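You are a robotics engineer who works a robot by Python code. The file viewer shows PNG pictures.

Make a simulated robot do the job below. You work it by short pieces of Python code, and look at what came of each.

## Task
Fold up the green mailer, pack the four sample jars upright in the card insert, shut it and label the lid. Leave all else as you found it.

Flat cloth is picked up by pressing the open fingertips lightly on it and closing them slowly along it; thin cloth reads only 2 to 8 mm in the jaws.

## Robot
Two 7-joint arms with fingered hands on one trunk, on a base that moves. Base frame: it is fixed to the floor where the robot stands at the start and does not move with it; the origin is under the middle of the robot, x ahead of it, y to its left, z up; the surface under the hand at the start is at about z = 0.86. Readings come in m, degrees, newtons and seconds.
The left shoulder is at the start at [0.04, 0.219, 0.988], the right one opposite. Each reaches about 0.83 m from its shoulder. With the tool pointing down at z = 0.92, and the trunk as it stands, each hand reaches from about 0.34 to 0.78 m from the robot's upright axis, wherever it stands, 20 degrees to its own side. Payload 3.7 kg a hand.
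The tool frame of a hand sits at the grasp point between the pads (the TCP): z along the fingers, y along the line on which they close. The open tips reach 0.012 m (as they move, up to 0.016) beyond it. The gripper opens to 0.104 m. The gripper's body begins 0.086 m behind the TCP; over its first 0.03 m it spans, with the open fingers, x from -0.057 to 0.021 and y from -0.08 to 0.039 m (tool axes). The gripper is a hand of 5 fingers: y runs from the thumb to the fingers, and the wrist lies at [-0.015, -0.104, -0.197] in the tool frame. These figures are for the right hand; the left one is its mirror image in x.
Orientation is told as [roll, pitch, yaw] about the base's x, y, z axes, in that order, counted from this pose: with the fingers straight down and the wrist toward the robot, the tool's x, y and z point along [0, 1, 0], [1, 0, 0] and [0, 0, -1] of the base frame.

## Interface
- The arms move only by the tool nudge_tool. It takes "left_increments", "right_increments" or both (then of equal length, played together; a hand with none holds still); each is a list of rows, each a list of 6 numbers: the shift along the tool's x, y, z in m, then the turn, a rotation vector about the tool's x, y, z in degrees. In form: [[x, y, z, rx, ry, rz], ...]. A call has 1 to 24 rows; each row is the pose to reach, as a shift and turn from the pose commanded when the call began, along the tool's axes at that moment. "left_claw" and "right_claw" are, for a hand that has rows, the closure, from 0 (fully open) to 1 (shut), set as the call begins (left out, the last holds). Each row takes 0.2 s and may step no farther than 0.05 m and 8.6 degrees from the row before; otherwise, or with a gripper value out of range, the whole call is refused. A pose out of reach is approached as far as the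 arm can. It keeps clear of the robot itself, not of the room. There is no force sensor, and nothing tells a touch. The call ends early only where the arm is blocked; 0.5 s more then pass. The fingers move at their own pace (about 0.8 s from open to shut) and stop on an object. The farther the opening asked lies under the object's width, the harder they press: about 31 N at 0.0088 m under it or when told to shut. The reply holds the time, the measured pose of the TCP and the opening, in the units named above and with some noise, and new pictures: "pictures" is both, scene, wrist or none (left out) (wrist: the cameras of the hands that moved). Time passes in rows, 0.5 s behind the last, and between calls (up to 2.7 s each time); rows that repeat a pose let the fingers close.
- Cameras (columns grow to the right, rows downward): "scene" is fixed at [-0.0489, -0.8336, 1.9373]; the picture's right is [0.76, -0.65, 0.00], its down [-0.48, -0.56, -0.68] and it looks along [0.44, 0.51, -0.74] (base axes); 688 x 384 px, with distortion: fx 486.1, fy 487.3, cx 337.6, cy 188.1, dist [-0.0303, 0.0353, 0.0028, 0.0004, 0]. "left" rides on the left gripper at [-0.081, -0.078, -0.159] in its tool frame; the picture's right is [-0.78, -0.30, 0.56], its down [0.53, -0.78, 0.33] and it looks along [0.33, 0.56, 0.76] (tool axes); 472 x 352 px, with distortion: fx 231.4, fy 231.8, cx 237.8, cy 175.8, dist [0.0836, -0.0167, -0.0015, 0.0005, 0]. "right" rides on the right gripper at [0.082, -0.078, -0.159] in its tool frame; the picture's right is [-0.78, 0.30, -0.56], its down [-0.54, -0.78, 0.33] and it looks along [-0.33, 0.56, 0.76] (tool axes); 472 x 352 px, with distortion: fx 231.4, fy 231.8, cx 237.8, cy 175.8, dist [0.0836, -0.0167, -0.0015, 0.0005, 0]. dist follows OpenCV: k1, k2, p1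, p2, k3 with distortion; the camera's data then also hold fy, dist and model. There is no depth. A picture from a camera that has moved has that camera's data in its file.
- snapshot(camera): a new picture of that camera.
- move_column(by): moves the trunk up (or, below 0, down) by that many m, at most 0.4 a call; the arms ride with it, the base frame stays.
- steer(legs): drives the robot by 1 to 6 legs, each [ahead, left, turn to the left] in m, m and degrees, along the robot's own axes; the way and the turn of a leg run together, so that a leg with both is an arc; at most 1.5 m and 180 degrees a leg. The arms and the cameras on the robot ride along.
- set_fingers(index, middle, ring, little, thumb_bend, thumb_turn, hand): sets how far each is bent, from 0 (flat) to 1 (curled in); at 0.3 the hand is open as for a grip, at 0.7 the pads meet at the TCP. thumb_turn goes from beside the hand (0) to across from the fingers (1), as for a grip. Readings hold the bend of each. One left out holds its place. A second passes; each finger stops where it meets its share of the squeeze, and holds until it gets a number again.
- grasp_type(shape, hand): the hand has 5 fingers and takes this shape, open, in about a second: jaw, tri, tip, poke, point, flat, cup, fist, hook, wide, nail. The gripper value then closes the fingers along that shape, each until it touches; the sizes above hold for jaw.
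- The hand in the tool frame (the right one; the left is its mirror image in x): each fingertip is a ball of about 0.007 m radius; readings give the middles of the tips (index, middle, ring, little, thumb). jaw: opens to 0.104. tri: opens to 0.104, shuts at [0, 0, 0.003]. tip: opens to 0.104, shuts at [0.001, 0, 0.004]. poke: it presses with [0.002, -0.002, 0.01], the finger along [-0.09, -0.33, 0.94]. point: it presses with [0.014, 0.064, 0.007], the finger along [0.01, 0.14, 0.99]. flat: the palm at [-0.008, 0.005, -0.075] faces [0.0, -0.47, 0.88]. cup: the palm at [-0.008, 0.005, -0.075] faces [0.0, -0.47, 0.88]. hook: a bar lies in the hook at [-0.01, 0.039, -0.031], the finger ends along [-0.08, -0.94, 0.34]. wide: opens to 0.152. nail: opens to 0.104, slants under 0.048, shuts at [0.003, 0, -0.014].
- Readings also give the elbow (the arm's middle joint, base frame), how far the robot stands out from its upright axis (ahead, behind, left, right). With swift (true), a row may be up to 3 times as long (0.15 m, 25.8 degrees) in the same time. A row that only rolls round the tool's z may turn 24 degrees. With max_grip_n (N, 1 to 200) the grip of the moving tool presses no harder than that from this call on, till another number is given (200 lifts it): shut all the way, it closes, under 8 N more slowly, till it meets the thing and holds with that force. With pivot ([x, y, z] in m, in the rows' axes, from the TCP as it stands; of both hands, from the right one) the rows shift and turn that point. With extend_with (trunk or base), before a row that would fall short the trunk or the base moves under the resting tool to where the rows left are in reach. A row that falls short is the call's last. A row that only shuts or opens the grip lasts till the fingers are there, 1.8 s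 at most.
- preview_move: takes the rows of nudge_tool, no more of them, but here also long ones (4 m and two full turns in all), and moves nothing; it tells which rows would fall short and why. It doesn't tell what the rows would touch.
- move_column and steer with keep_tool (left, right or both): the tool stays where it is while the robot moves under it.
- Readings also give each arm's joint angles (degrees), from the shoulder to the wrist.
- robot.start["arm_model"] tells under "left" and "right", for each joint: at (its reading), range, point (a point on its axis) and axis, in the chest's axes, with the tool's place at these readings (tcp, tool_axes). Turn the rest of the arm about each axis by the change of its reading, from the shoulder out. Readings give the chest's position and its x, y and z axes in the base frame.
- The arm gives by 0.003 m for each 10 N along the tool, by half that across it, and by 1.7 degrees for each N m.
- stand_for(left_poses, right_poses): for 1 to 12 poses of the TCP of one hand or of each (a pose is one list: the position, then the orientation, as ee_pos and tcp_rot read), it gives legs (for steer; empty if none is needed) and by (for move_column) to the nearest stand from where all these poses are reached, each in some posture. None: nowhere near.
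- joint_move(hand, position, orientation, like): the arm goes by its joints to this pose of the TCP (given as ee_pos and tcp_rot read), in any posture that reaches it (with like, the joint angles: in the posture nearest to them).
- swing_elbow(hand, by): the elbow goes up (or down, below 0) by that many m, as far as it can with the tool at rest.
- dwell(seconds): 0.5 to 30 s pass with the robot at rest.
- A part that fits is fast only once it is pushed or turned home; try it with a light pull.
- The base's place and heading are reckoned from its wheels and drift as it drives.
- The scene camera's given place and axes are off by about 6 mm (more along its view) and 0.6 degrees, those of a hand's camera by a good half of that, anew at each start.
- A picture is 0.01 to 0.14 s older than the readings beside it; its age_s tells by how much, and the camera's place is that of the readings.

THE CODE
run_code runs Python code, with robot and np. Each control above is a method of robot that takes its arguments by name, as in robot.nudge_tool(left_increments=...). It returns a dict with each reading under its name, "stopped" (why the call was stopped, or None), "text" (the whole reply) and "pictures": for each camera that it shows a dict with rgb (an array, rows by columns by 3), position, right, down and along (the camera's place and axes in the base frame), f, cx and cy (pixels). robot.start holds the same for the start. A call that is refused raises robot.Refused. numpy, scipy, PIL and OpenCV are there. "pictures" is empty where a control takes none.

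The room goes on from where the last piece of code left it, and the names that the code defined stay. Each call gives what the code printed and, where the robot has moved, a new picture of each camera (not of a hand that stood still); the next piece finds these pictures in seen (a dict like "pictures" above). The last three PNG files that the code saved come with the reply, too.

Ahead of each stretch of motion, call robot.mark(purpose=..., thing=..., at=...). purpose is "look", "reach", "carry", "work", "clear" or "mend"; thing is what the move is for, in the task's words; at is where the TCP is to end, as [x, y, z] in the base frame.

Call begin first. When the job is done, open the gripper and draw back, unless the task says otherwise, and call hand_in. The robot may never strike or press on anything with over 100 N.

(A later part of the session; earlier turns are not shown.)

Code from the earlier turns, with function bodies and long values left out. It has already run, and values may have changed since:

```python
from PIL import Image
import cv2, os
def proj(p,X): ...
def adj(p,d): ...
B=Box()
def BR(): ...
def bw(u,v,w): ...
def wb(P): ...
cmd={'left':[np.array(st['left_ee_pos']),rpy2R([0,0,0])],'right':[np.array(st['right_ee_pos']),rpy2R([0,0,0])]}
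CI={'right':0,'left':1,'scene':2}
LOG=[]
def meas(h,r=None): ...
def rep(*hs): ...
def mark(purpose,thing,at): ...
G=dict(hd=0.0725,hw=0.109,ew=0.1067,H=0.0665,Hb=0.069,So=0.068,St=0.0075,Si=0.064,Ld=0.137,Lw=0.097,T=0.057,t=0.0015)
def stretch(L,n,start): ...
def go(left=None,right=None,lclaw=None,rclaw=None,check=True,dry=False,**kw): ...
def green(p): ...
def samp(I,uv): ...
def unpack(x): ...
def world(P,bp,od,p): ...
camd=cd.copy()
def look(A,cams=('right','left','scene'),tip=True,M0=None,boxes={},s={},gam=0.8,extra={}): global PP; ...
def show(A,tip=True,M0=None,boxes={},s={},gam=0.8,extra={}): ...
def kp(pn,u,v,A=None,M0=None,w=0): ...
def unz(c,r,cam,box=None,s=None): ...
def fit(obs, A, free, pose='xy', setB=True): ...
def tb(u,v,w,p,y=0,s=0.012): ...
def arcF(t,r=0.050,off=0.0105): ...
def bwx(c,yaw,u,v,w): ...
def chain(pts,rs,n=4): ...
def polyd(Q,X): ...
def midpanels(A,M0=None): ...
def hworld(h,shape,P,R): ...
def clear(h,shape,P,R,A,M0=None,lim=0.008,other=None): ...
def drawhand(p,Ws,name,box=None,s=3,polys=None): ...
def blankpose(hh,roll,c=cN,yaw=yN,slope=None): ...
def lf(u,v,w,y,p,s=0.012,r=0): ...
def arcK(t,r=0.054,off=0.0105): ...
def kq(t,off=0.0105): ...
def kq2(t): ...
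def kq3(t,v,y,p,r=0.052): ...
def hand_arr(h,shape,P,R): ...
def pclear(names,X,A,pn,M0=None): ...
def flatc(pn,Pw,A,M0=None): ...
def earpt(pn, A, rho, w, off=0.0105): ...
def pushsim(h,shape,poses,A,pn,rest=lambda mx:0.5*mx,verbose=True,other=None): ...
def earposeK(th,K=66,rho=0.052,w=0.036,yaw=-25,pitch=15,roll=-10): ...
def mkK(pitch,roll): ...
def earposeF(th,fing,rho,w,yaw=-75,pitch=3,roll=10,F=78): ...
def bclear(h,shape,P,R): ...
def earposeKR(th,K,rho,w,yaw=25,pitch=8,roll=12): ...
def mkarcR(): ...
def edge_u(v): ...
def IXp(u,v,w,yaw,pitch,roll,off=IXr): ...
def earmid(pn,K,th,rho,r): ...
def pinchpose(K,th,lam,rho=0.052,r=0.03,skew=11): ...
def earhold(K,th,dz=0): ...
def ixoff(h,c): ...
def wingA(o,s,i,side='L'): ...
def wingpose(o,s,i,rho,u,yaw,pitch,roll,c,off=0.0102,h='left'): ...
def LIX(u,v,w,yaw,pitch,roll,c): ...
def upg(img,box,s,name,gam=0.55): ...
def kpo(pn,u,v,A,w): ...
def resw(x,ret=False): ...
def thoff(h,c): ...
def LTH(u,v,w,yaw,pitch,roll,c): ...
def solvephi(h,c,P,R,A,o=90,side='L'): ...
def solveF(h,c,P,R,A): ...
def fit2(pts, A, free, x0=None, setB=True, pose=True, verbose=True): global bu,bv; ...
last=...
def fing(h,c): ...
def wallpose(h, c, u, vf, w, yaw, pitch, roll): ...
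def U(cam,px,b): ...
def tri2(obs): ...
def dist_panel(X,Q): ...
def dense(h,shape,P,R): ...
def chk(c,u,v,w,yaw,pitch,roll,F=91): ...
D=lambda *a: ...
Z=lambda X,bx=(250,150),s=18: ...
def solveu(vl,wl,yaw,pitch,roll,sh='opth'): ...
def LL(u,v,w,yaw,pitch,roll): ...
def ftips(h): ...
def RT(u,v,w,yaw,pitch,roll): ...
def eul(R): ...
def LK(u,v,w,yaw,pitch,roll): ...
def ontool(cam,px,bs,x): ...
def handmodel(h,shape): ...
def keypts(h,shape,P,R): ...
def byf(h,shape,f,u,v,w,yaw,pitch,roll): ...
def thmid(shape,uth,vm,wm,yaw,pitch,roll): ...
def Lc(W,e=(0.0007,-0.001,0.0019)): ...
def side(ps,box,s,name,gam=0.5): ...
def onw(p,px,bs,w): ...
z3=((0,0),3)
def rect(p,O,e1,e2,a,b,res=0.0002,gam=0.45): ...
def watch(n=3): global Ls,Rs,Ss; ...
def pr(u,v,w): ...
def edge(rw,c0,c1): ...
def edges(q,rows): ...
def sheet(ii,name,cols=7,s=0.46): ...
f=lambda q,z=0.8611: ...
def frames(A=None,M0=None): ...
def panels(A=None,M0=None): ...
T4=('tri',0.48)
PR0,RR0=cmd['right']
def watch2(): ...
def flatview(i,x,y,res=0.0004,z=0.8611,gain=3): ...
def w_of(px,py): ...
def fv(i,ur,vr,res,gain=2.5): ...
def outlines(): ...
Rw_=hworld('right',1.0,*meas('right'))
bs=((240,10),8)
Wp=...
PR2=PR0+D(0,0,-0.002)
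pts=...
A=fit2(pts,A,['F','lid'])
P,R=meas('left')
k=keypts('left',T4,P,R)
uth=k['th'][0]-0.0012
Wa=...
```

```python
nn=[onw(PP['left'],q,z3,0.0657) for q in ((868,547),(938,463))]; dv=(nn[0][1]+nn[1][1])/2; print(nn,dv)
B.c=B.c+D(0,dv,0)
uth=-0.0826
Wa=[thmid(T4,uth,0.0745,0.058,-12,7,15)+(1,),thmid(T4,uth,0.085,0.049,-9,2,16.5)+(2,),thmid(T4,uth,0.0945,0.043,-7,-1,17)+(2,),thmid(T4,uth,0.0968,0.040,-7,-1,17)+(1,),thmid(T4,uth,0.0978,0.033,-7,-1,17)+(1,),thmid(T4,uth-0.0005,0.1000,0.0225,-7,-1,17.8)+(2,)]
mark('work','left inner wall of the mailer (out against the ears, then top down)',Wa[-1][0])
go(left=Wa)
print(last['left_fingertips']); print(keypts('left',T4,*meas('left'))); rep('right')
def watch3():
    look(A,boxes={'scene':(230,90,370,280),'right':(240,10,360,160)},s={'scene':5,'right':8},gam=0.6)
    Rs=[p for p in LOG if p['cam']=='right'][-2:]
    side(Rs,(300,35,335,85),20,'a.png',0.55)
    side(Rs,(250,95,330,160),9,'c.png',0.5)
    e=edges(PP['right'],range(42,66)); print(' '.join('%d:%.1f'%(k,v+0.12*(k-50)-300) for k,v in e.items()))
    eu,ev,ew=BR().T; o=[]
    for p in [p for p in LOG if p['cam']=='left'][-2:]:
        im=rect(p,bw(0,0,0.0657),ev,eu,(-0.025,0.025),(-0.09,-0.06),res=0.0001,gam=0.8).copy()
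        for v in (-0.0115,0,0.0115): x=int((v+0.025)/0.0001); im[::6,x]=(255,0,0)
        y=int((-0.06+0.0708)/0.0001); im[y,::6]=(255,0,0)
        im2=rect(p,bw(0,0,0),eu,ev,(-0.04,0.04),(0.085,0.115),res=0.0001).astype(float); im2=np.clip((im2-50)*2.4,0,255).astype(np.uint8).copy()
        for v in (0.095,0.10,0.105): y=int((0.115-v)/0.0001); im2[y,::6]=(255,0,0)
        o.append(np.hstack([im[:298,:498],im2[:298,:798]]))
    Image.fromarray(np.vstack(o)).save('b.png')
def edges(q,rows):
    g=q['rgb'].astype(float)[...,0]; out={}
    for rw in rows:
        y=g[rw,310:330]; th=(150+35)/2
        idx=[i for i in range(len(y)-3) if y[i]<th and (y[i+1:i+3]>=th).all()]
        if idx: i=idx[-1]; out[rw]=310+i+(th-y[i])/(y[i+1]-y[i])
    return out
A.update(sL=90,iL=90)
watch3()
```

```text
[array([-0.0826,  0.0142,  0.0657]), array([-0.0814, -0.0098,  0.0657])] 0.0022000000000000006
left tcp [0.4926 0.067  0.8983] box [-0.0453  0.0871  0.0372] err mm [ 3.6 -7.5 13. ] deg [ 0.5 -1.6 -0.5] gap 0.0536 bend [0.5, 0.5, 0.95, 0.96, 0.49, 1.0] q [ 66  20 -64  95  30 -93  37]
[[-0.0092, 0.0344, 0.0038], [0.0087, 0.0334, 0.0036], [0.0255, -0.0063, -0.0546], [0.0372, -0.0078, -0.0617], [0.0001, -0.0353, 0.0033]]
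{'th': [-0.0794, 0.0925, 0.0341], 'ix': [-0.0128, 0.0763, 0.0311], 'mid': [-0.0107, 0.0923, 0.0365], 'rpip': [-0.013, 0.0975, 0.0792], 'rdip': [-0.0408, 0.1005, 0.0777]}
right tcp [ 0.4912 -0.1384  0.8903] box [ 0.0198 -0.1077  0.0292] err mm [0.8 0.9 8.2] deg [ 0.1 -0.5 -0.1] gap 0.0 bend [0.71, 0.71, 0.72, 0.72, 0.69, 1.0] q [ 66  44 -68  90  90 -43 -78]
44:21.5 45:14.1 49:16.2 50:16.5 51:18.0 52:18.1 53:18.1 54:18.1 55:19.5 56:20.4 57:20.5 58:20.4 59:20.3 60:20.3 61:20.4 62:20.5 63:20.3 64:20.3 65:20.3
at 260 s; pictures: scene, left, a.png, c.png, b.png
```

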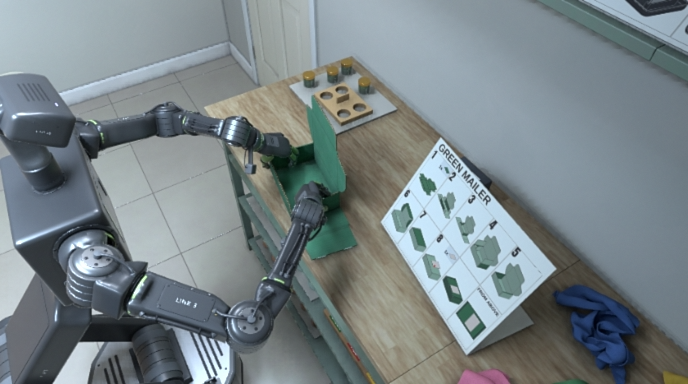

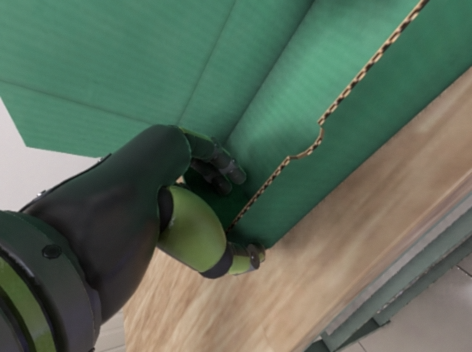

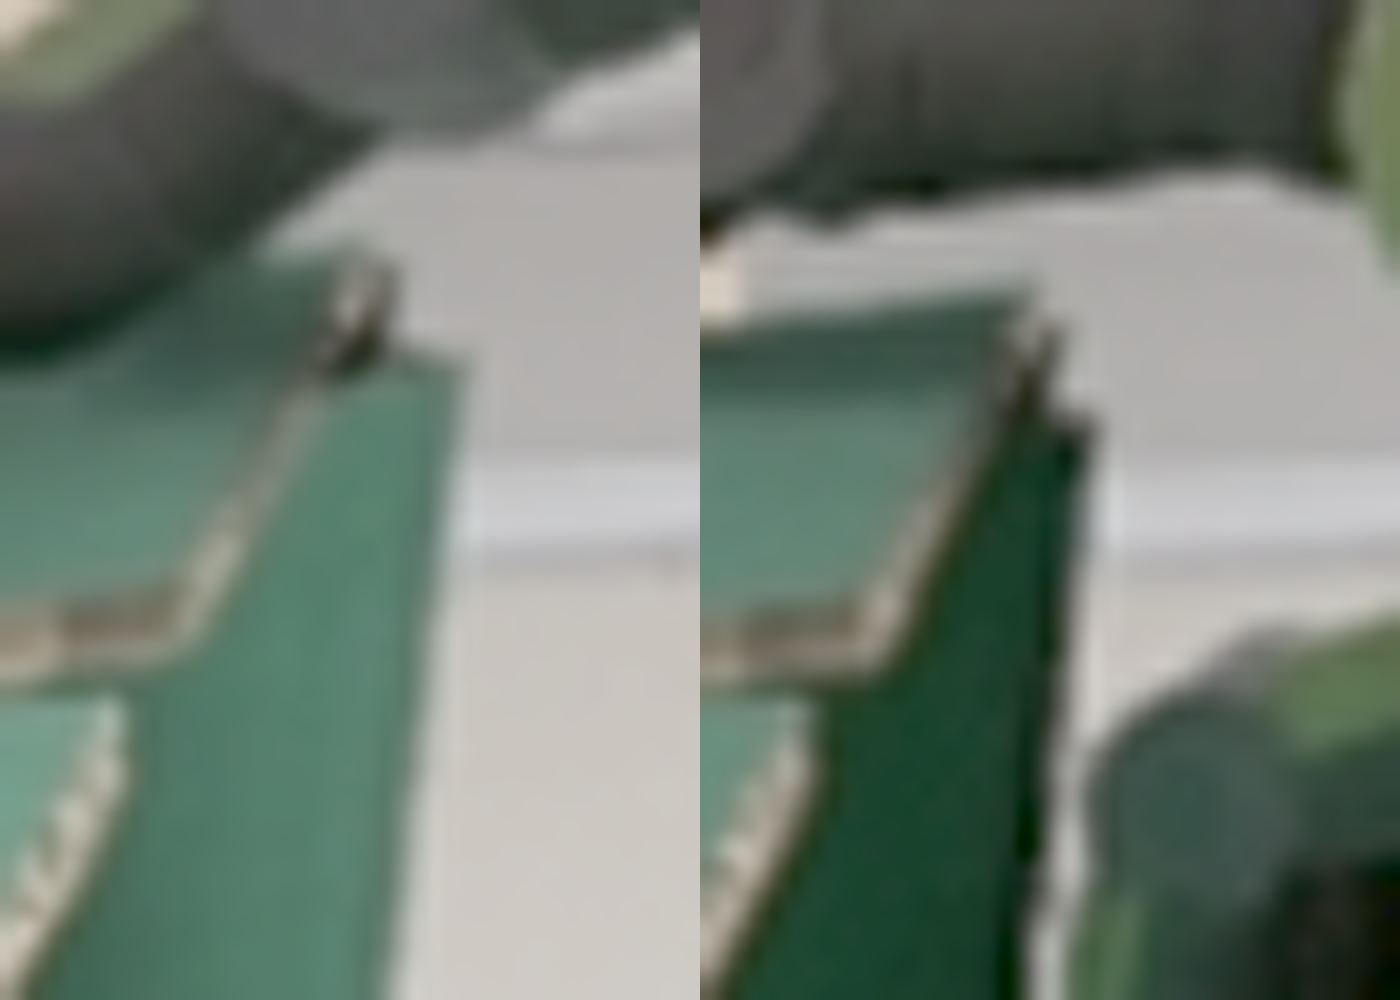

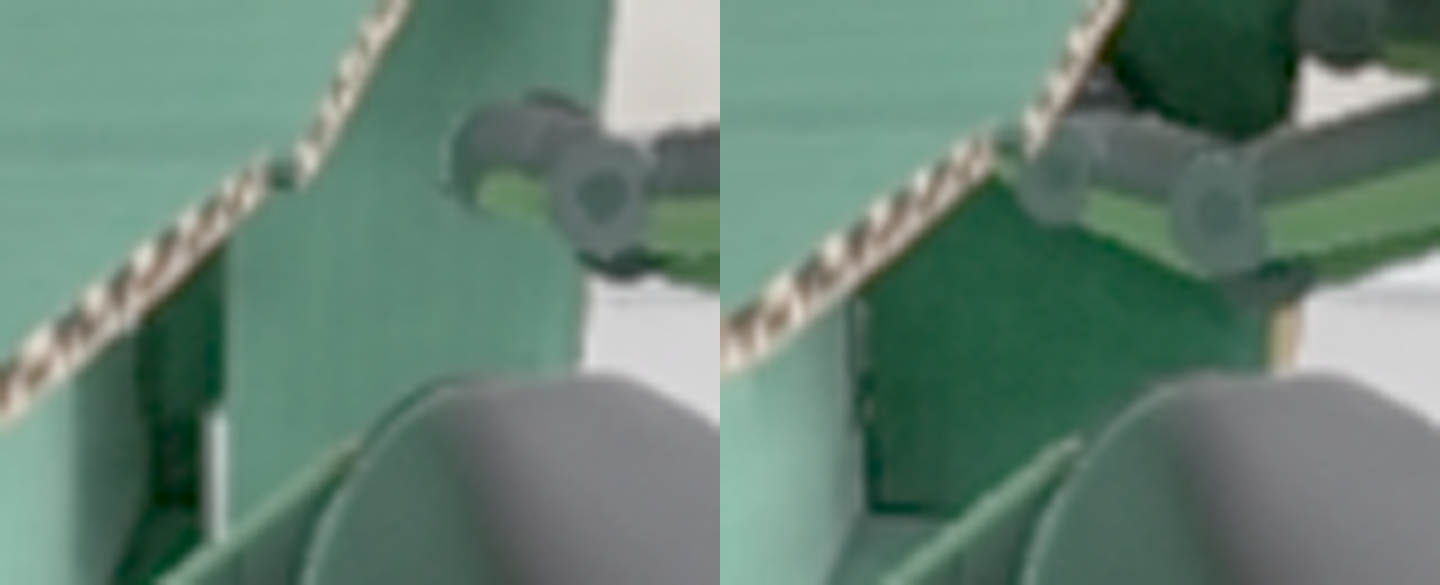

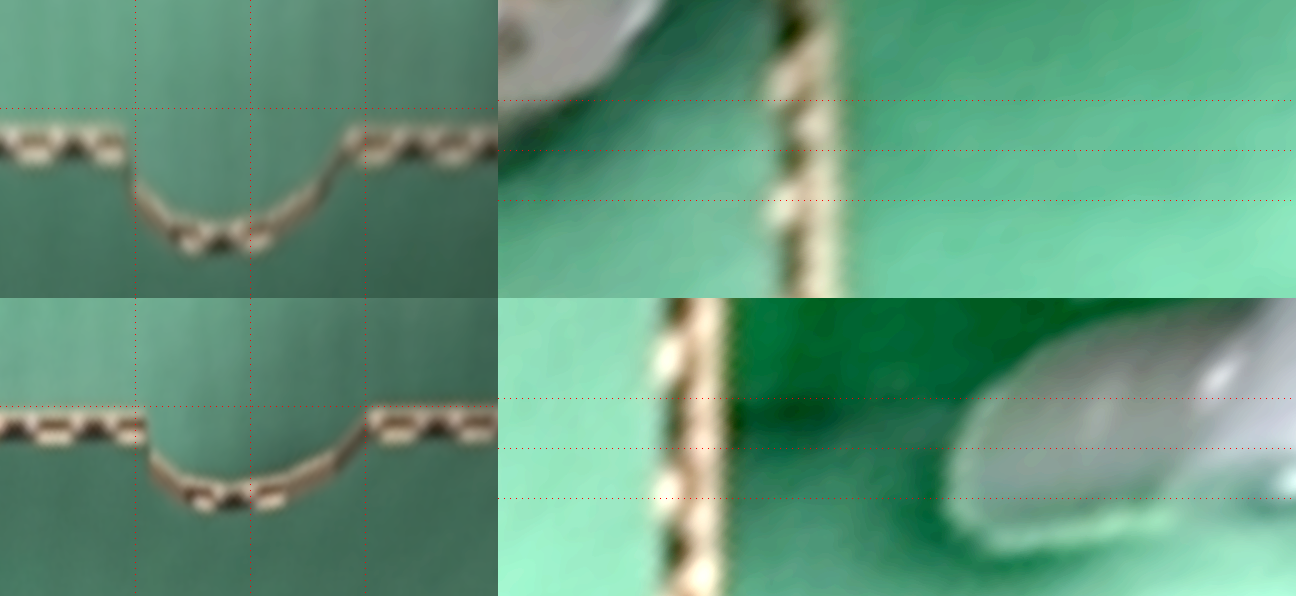

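```python
P,R=cmd['left']
Pl1=P+D(0.001,-0.0016,-0.002); Pl2=P+D(0.001,-0.0014,-0.0045)
Pr=meas('right')[0]+D(0.0012,0,0.0028)+np.array([0,0,0.0])
mark('work','left inner wall of the mailer (press its top down)',Pl2)
go(left=[(Pl1,R,1),(Pl2,R,3)],right=[(cmd['right'][0],RR0,1),(Pr,RR0,3)])
print(last['left_fingertips']); print(keypts('left',T4,*meas('left')))
watch3()
```

```text
left tcp [0.4941 0.0684 0.8965] box [-0.0443  0.0889  0.0354] err mm [ 3.6 -4.2 15.7] deg [ 0.5 -2.4 -0.1] gap 0.0535 bend [0.5, 0.49, 0.95, 0.96, 0.5, 1.0] q [ 66  20 -64  96  28 -93  38]
right tcp [ 0.4906 -0.1384  0.8937] box [ 0.0192 -0.1079  0.0326] err mm [-1.8 -0.2  0.6] deg [-0.2  0.  -0.1] gap 0.0 bend [0.7, 0.71, 0.72, 0.72, 0.69, 1.0] q [ 67  44 -68  90  90 -44 -78]
[[-0.0092, 0.0344, 0.0038], [0.0075, 0.0349, 0.0035], [0.0248, -0.007, -0.0568], [0.0372, -0.0078, -0.0617], [-0.0005, -0.0361, 0.0028]]
{'th': [-0.0784, 0.0941, 0.0318], 'ix': [-0.0117, 0.0783, 0.0298], 'mid': [-0.0098, 0.0943, 0.0352], 'rpip': [-0.0127, 0.0995, 0.0779], 'rdip': [-0.0405, 0.1023, 0.076]}
45:14.7 49:14.3 50:14.7 51:15.9 52:16.0 53:15.9 54:16.0 55:16.5 56:17.4 57:17.4 58:17.5 59:17.5 60:17.5 61:17.6 62:17.6 63:17.6 64:17.6 65:17.7
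at 261 s; pictures: scene, right, a.png, c.png, b.png
```

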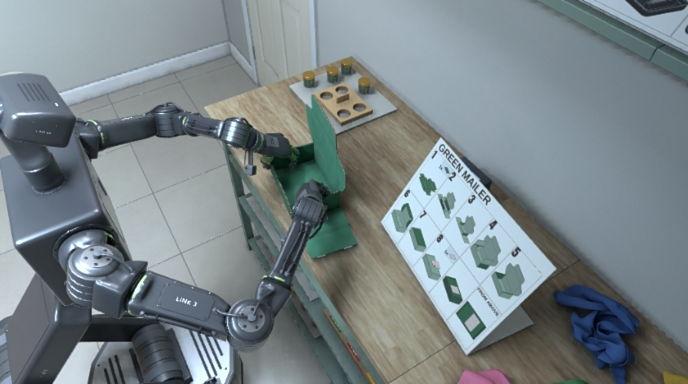

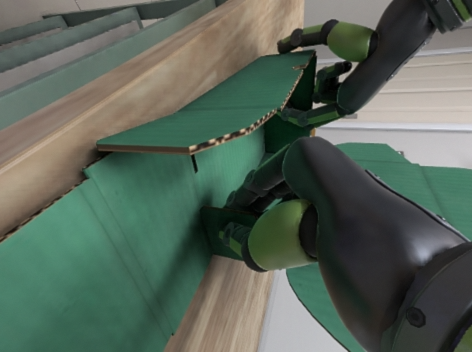

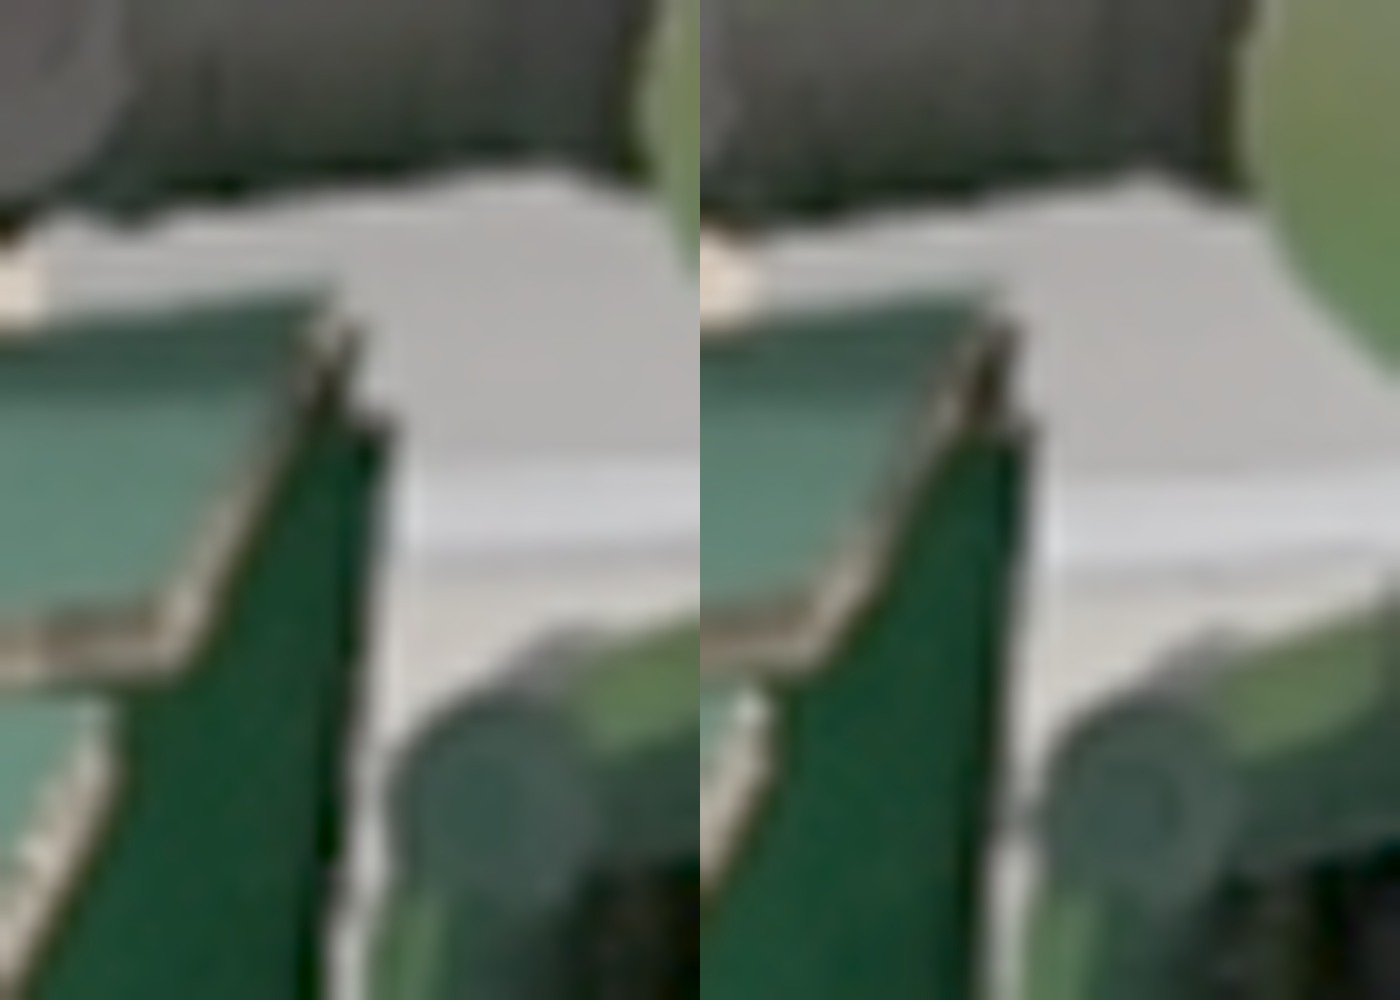

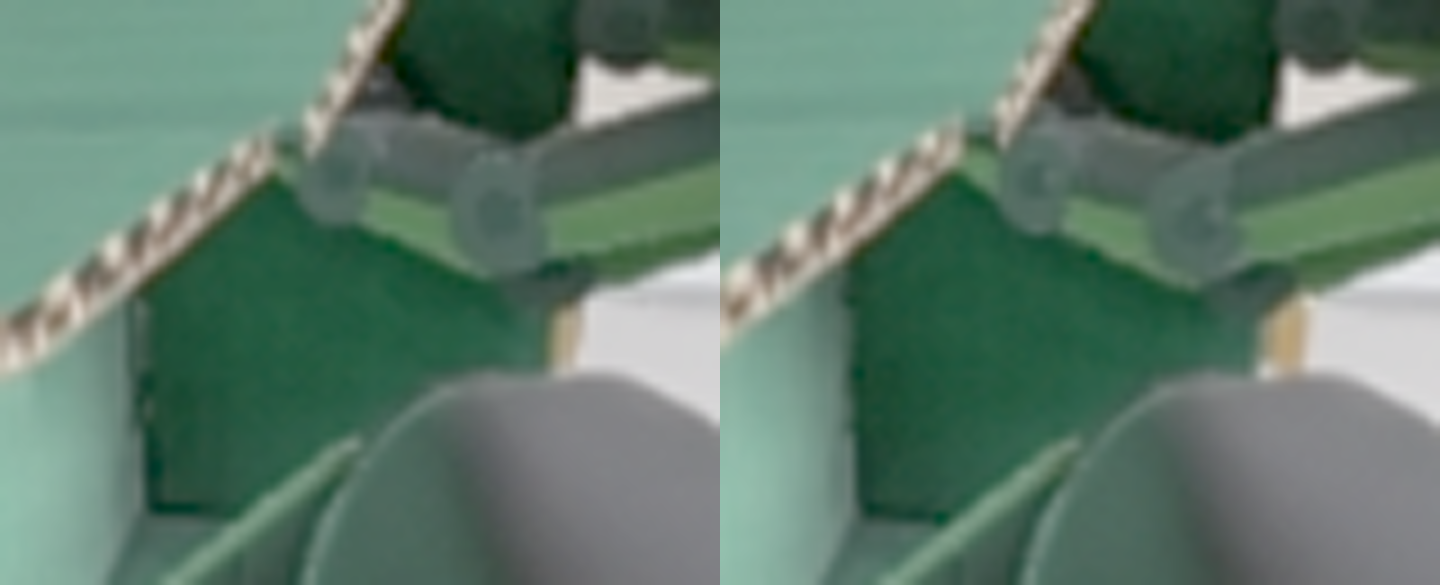

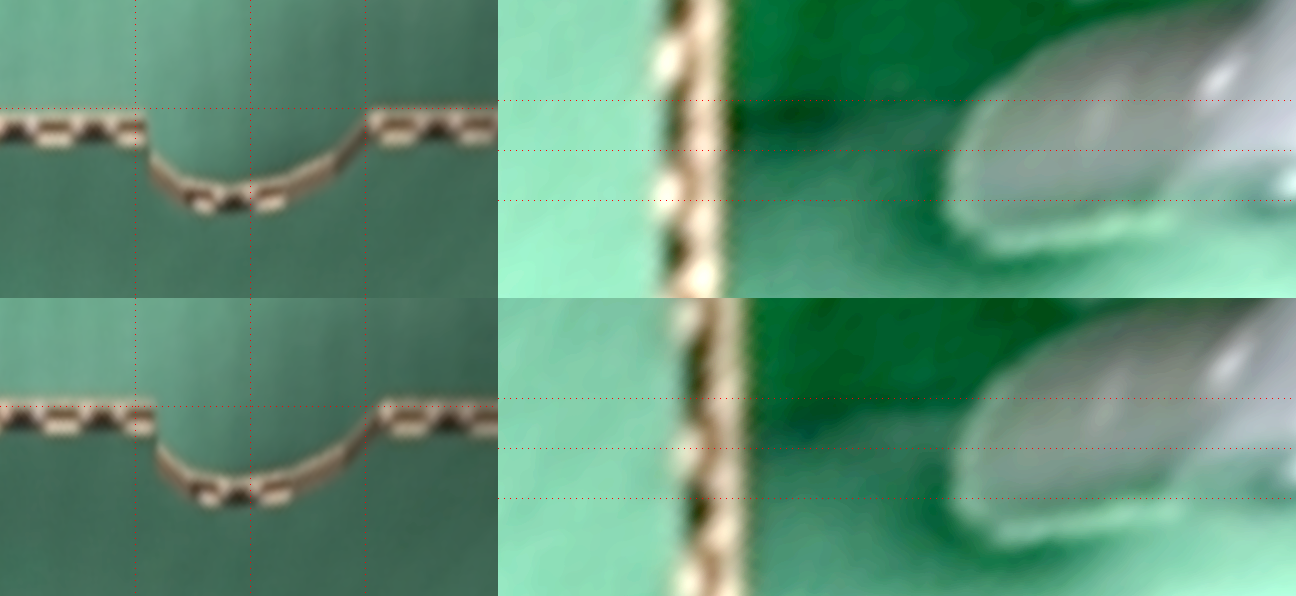

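```python
print(A); print(B); print(G)
rep()
```

```text
{'F': np.float64(87.7502676477593), 'K': 92.3, 'eFL': np.float64(86.31417073168576), 'eFR': np.float64(-5.370168397788956), 'eKL': np.float64(87.54833366809406), 'eKR': np.float64(82.90590630497584), 'oL': 90, 'sL': 90, 'iL': 90, 'oR': 0, 'sR': 0, 'iR': 0, 'lid': np.float64(-2.317160559851438), 'fL': -12, 'fR': 0, 'tuck': 0}
<Box object at 0x7fa8924fd160>
{'hd': 0.0708, 'hw': 0.1077, 'ew': 0.1037, 'H': 0.0672, 'Hb': 0.0687, 'So': 0.068, 'St': 0.007, 'Si': 0.0656, 'Ld': 0.1385, 'Lw': 0.0965, 'T': 0.06, 't': 0.0}
left tcp [0.4941 0.0684 0.8965] box [-0.0443  0.0889  0.0354] err mm [ 3.6 -4.2 15.7] deg [ 0.5 -2.4 -0.1] gap 0.0535 bend [0.5, 0.49, 0.95, 0.96, 0.5, 1.0] q [ 66  20 -64  96  28 -93  38]
right tcp [ 0.4906 -0.1384  0.8937] box [ 0.0192 -0.1079  0.0326] err mm [-1.8 -0.2  0.6] deg [-0.2  0.  -0.1] gap 0.0 bend [0.7, 0.71, 0.72, 0.72, 0.69, 1.0] q [ 67  44 -68  90  90 -44 -78]
at 261 s; pictures: none, as the robot has not moved
```

```python
look(A,gam=0.7)
print(keypts('left',T4,*meas('left')), keypts('left',T4,*cmd['left']))
```

```text
{'th': [-0.0784, 0.0941, 0.0318], 'ix': [-0.0117, 0.0783, 0.0298], 'mid': [-0.0098, 0.0943, 0.0352], 'rpip': [-0.0127, 0.0995, 0.0779], 'rdip': [-0.0405, 0.1023, 0.076]} {'th': [-0.0821, 0.0983, 0.0175], 'ix': [-0.0155, 0.0825, 0.0128], 'mid': [-0.0134, 0.0986, 0.018], 'rpip': [-0.0145, 0.1042, 0.0607], 'rdip': [-0.0424, 0.107, 0.06]}
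at 261 s; pictures: a.png, b.png, c.png
```

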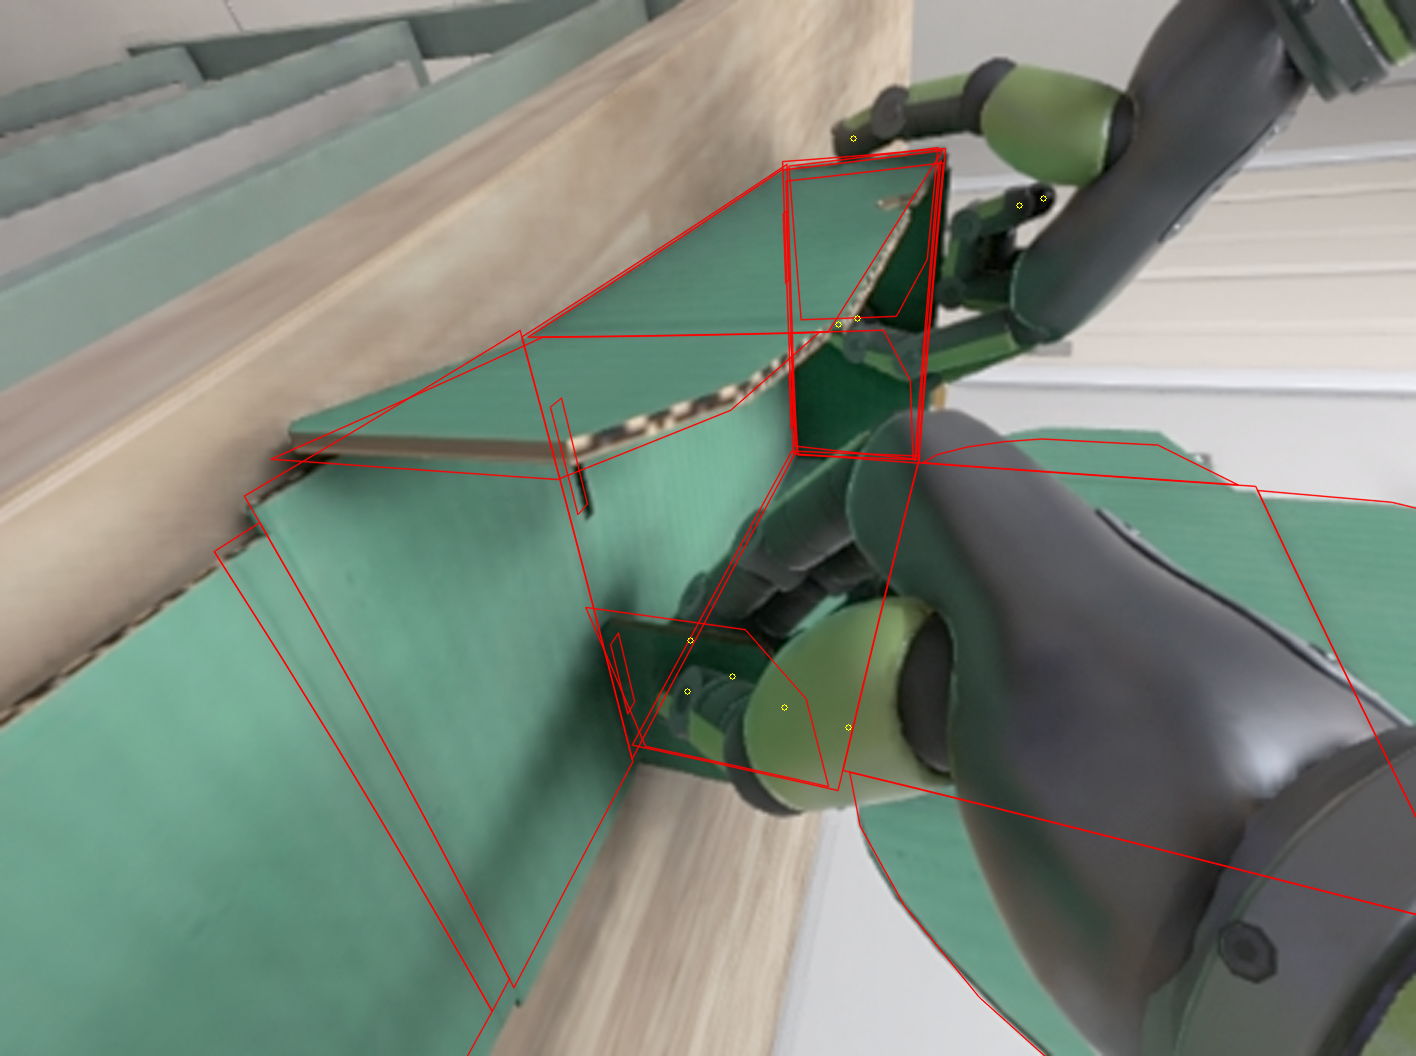

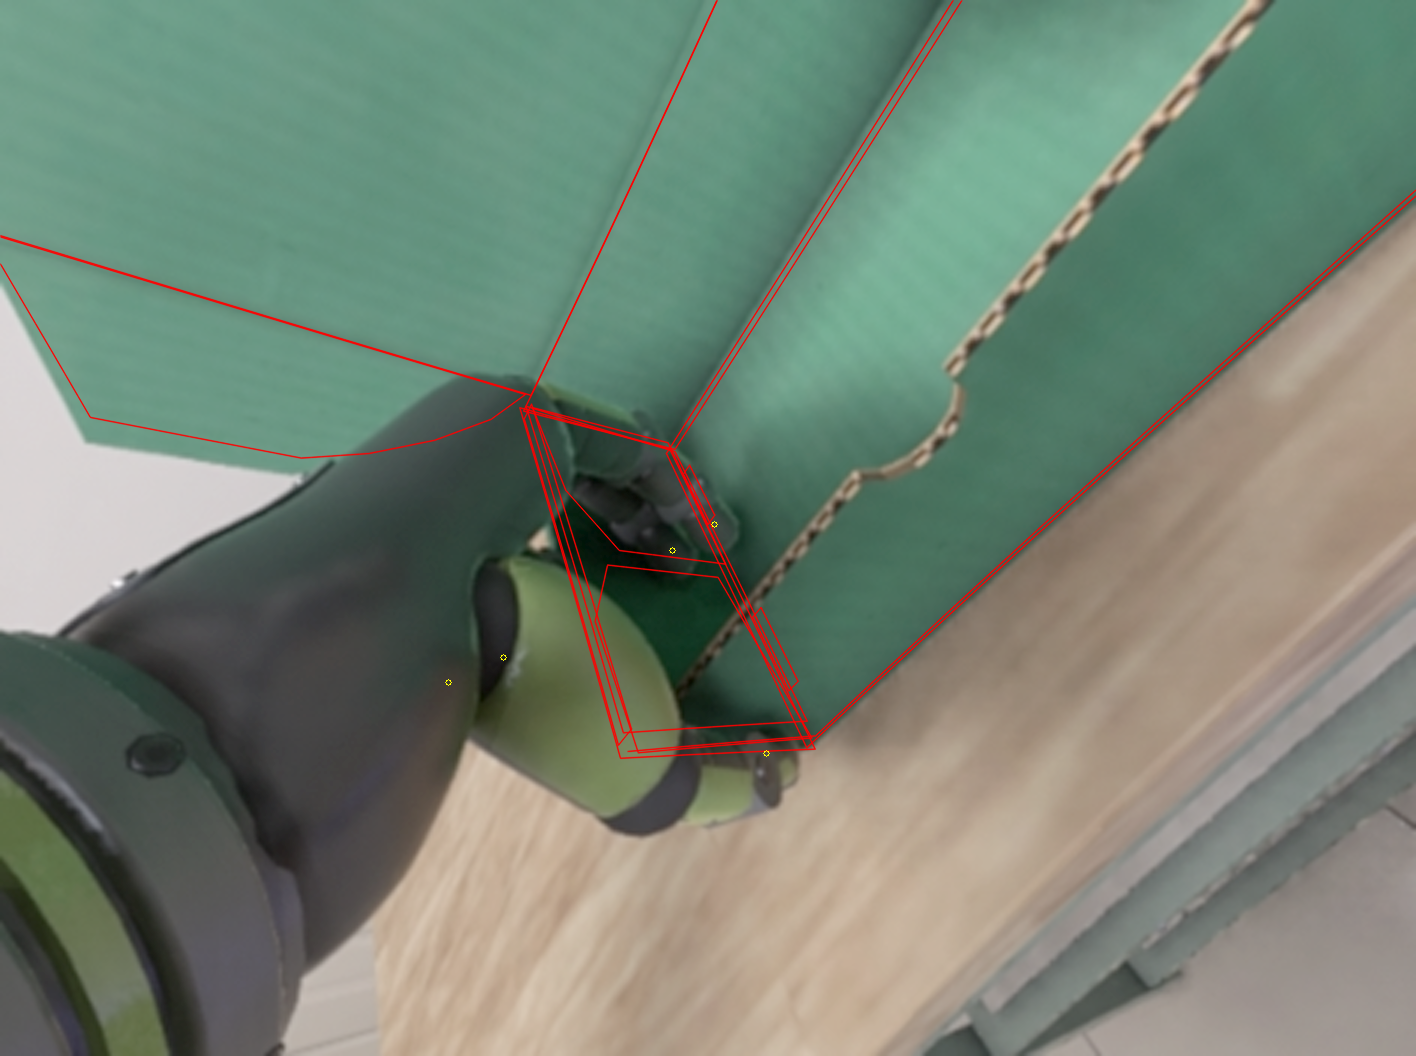

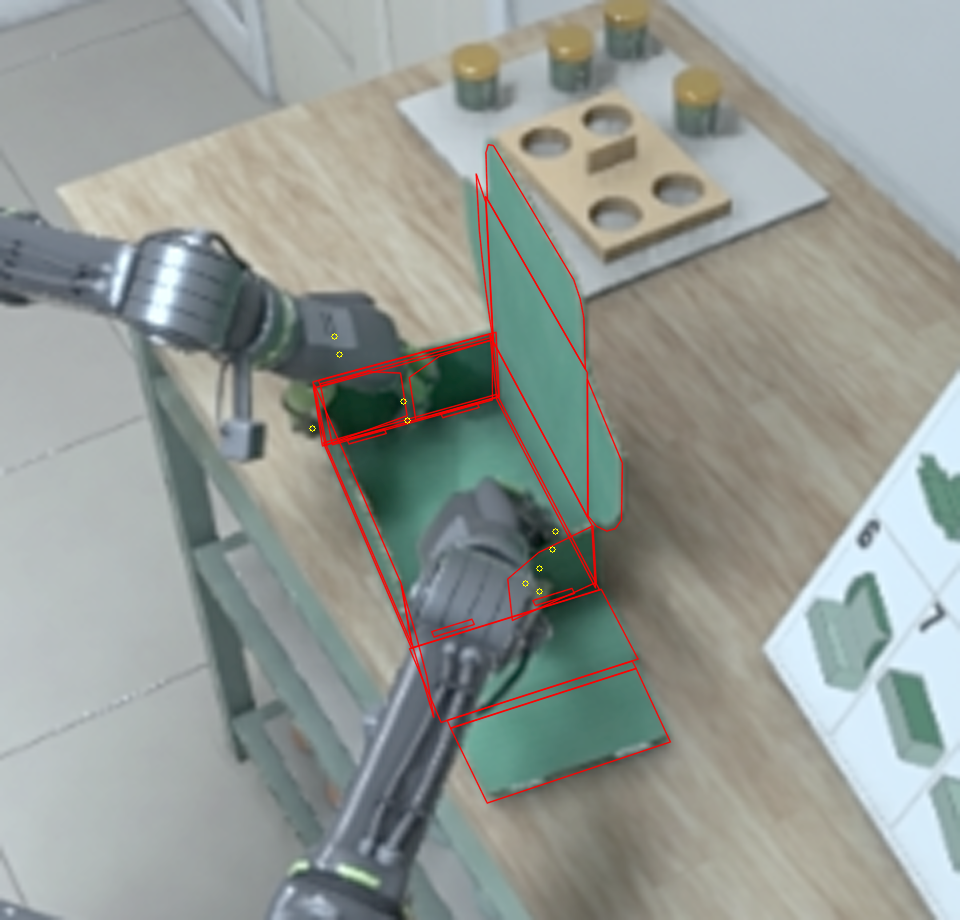

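```python
W=[thmid(T4,-0.0826,0.0960,0.024,-7,-1,17.8)+(1,),thmid(T4,-0.0826,0.0945,0.033,-7,-1,17.8)+(1,),thmid(T4,-0.084,0.090,0.040,-7,-1,17.8)+(1,)]
mark('clear','left inner wall of the mailer',W[-1][0])
go(left=W)
print(keypts('left',T4,*meas('left')))
watch3()
```

```text
left tcp [0.4886 0.0646 0.9048] box [-0.0483  0.0835  0.0437] err mm [ 1.5 -1.   2. ] deg [-0.  -0.2 -0.1] gap 0.0544 bend [0.5, 0.49, 0.95, 0.96, 0.52, 1.0] q [ 67  19 -63  96  31 -95  37]
{'th': [-0.0825, 0.0887, 0.0413], 'ix': [-0.0159, 0.0729, 0.0369], 'mid': [-0.0138, 0.0889, 0.0421], 'rpip': [-0.0151, 0.0946, 0.0848], 'rdip': [-0.043, 0.0974, 0.084]}
42:22.9 43:14.2 49:13.0 50:12.5 51:12.6 52:12.6 53:15.2 54:15.7 55:15.7 56:15.7 57:16.8 58:18.5 59:18.4 60:18.4 61:18.4 62:18.6 63:18.8 64:18.7 65:18.7
at 262 s; pictures: scene, left, a.png, c.png, b.png
```

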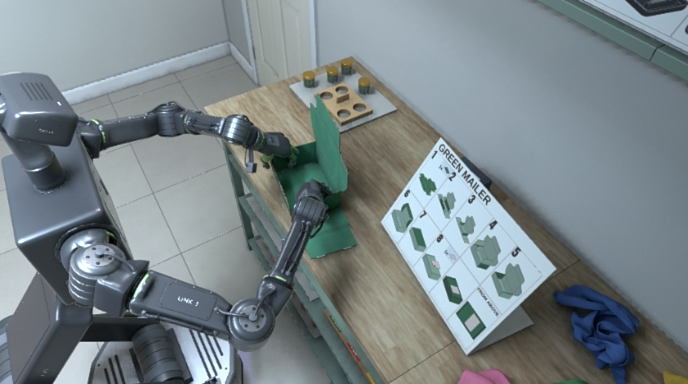

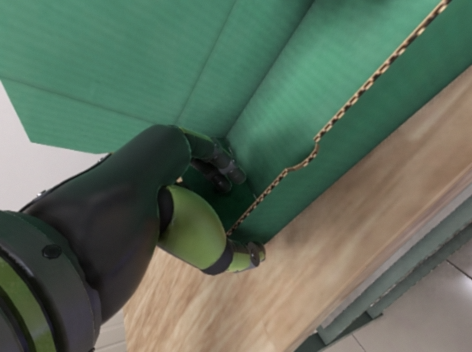

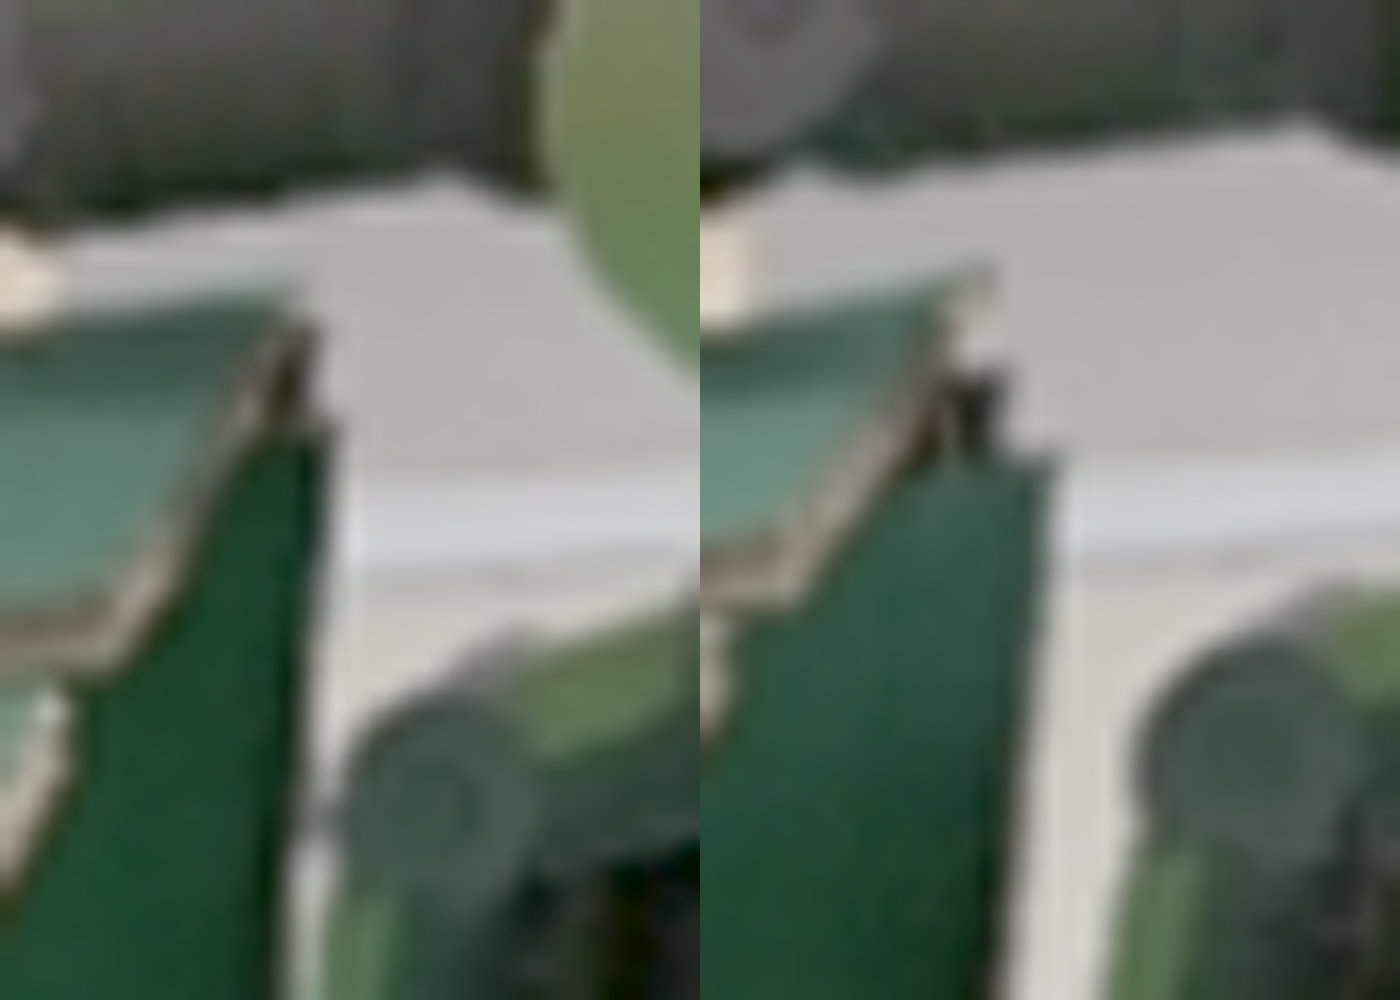

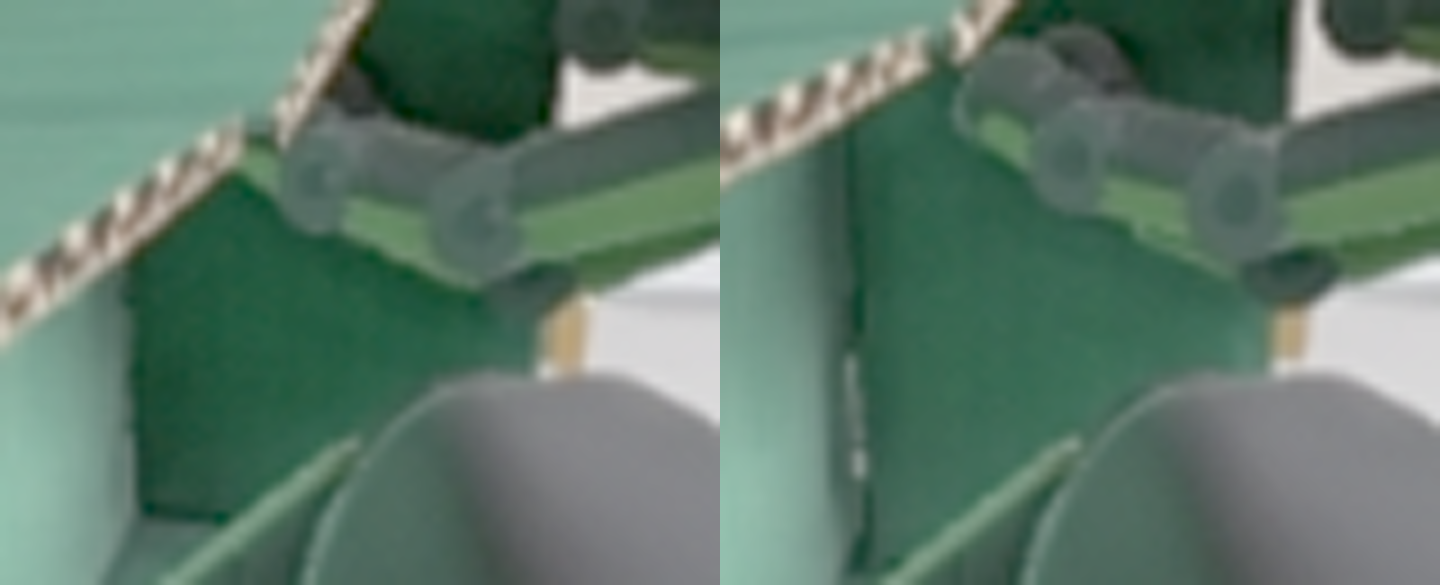

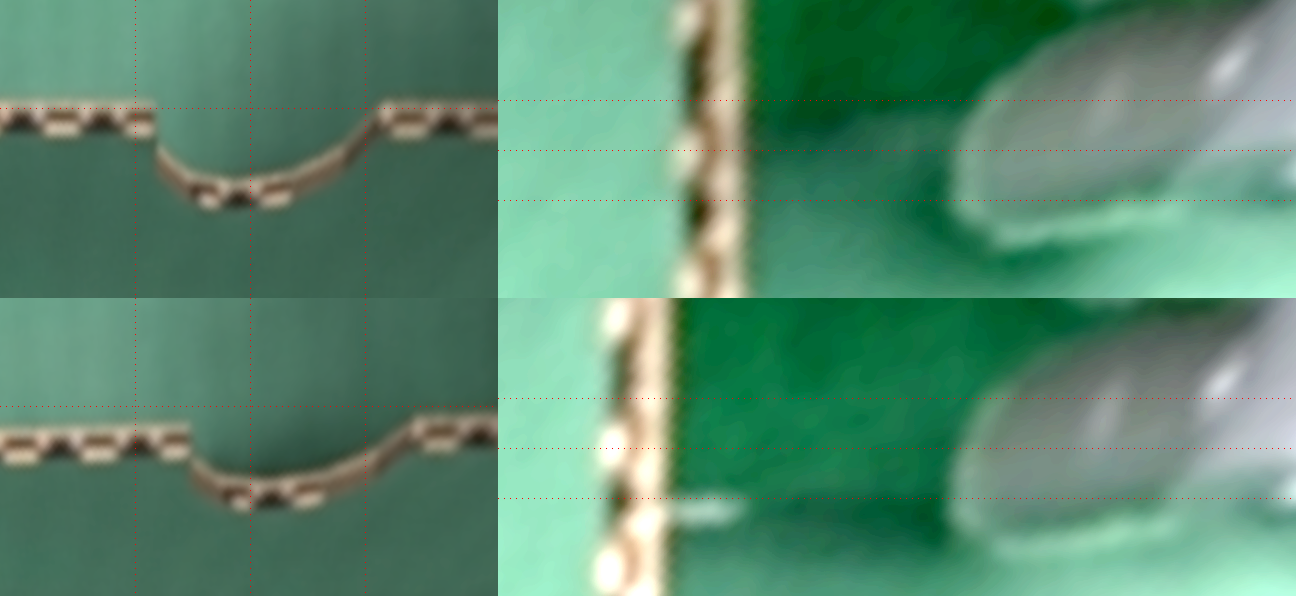

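```python
ids=[i for i,p in enumerate(LOG) if p['cam']=='right' and p['clock']>215]
def tile(ids,box,s,ncol,name,gam=0.6):
    o=[]
    for i in ids:
        p=LOG[i]; im=cv2.resize((255*(p['rgb'][box[1]:box[3],box[0]:box[2]].astype(float)/255)**gam).astype(np.uint8),None,fx=s,fy=s,interpolation=cv2.INTER_CUBIC).copy()
        cv2.putText(im,'%d t%.0f'%(i,p['clock']),(3,16),0,0.55,(255,0,0),2); o.append(im)
    while len(o)%ncol: o.append(o[0]*0)
    Image.fromarray(np.vstack([np.hstack(o[i:i+ncol]) for i in range(0,len(o),ncol)])).save(name)
tile(ids[:16],(250,30,350,165),3,6,'a.png')
tile(ids[16:],(250,30,350,165),3,6,'b.png')
p=adj(LOG[326],camd[CI['right']])
X=bw(-0.0678,0.10,0.0665)
print(proj(p,X),proj(p,X+D(0,0,0.001)),proj(p,X+D(0,0.001,0)),proj(p,X+D(0.001,0,0)), wb(p['position']))
```

```text
[313.77178557  54.09263105] [314.64982879  54.02221397] [313.85778571  53.94470247] [313.6850364   55.04682841] [-0.11708146 -0.23090283  0.0941497 ]
at 262 s; pictures: a.png, b.png
```

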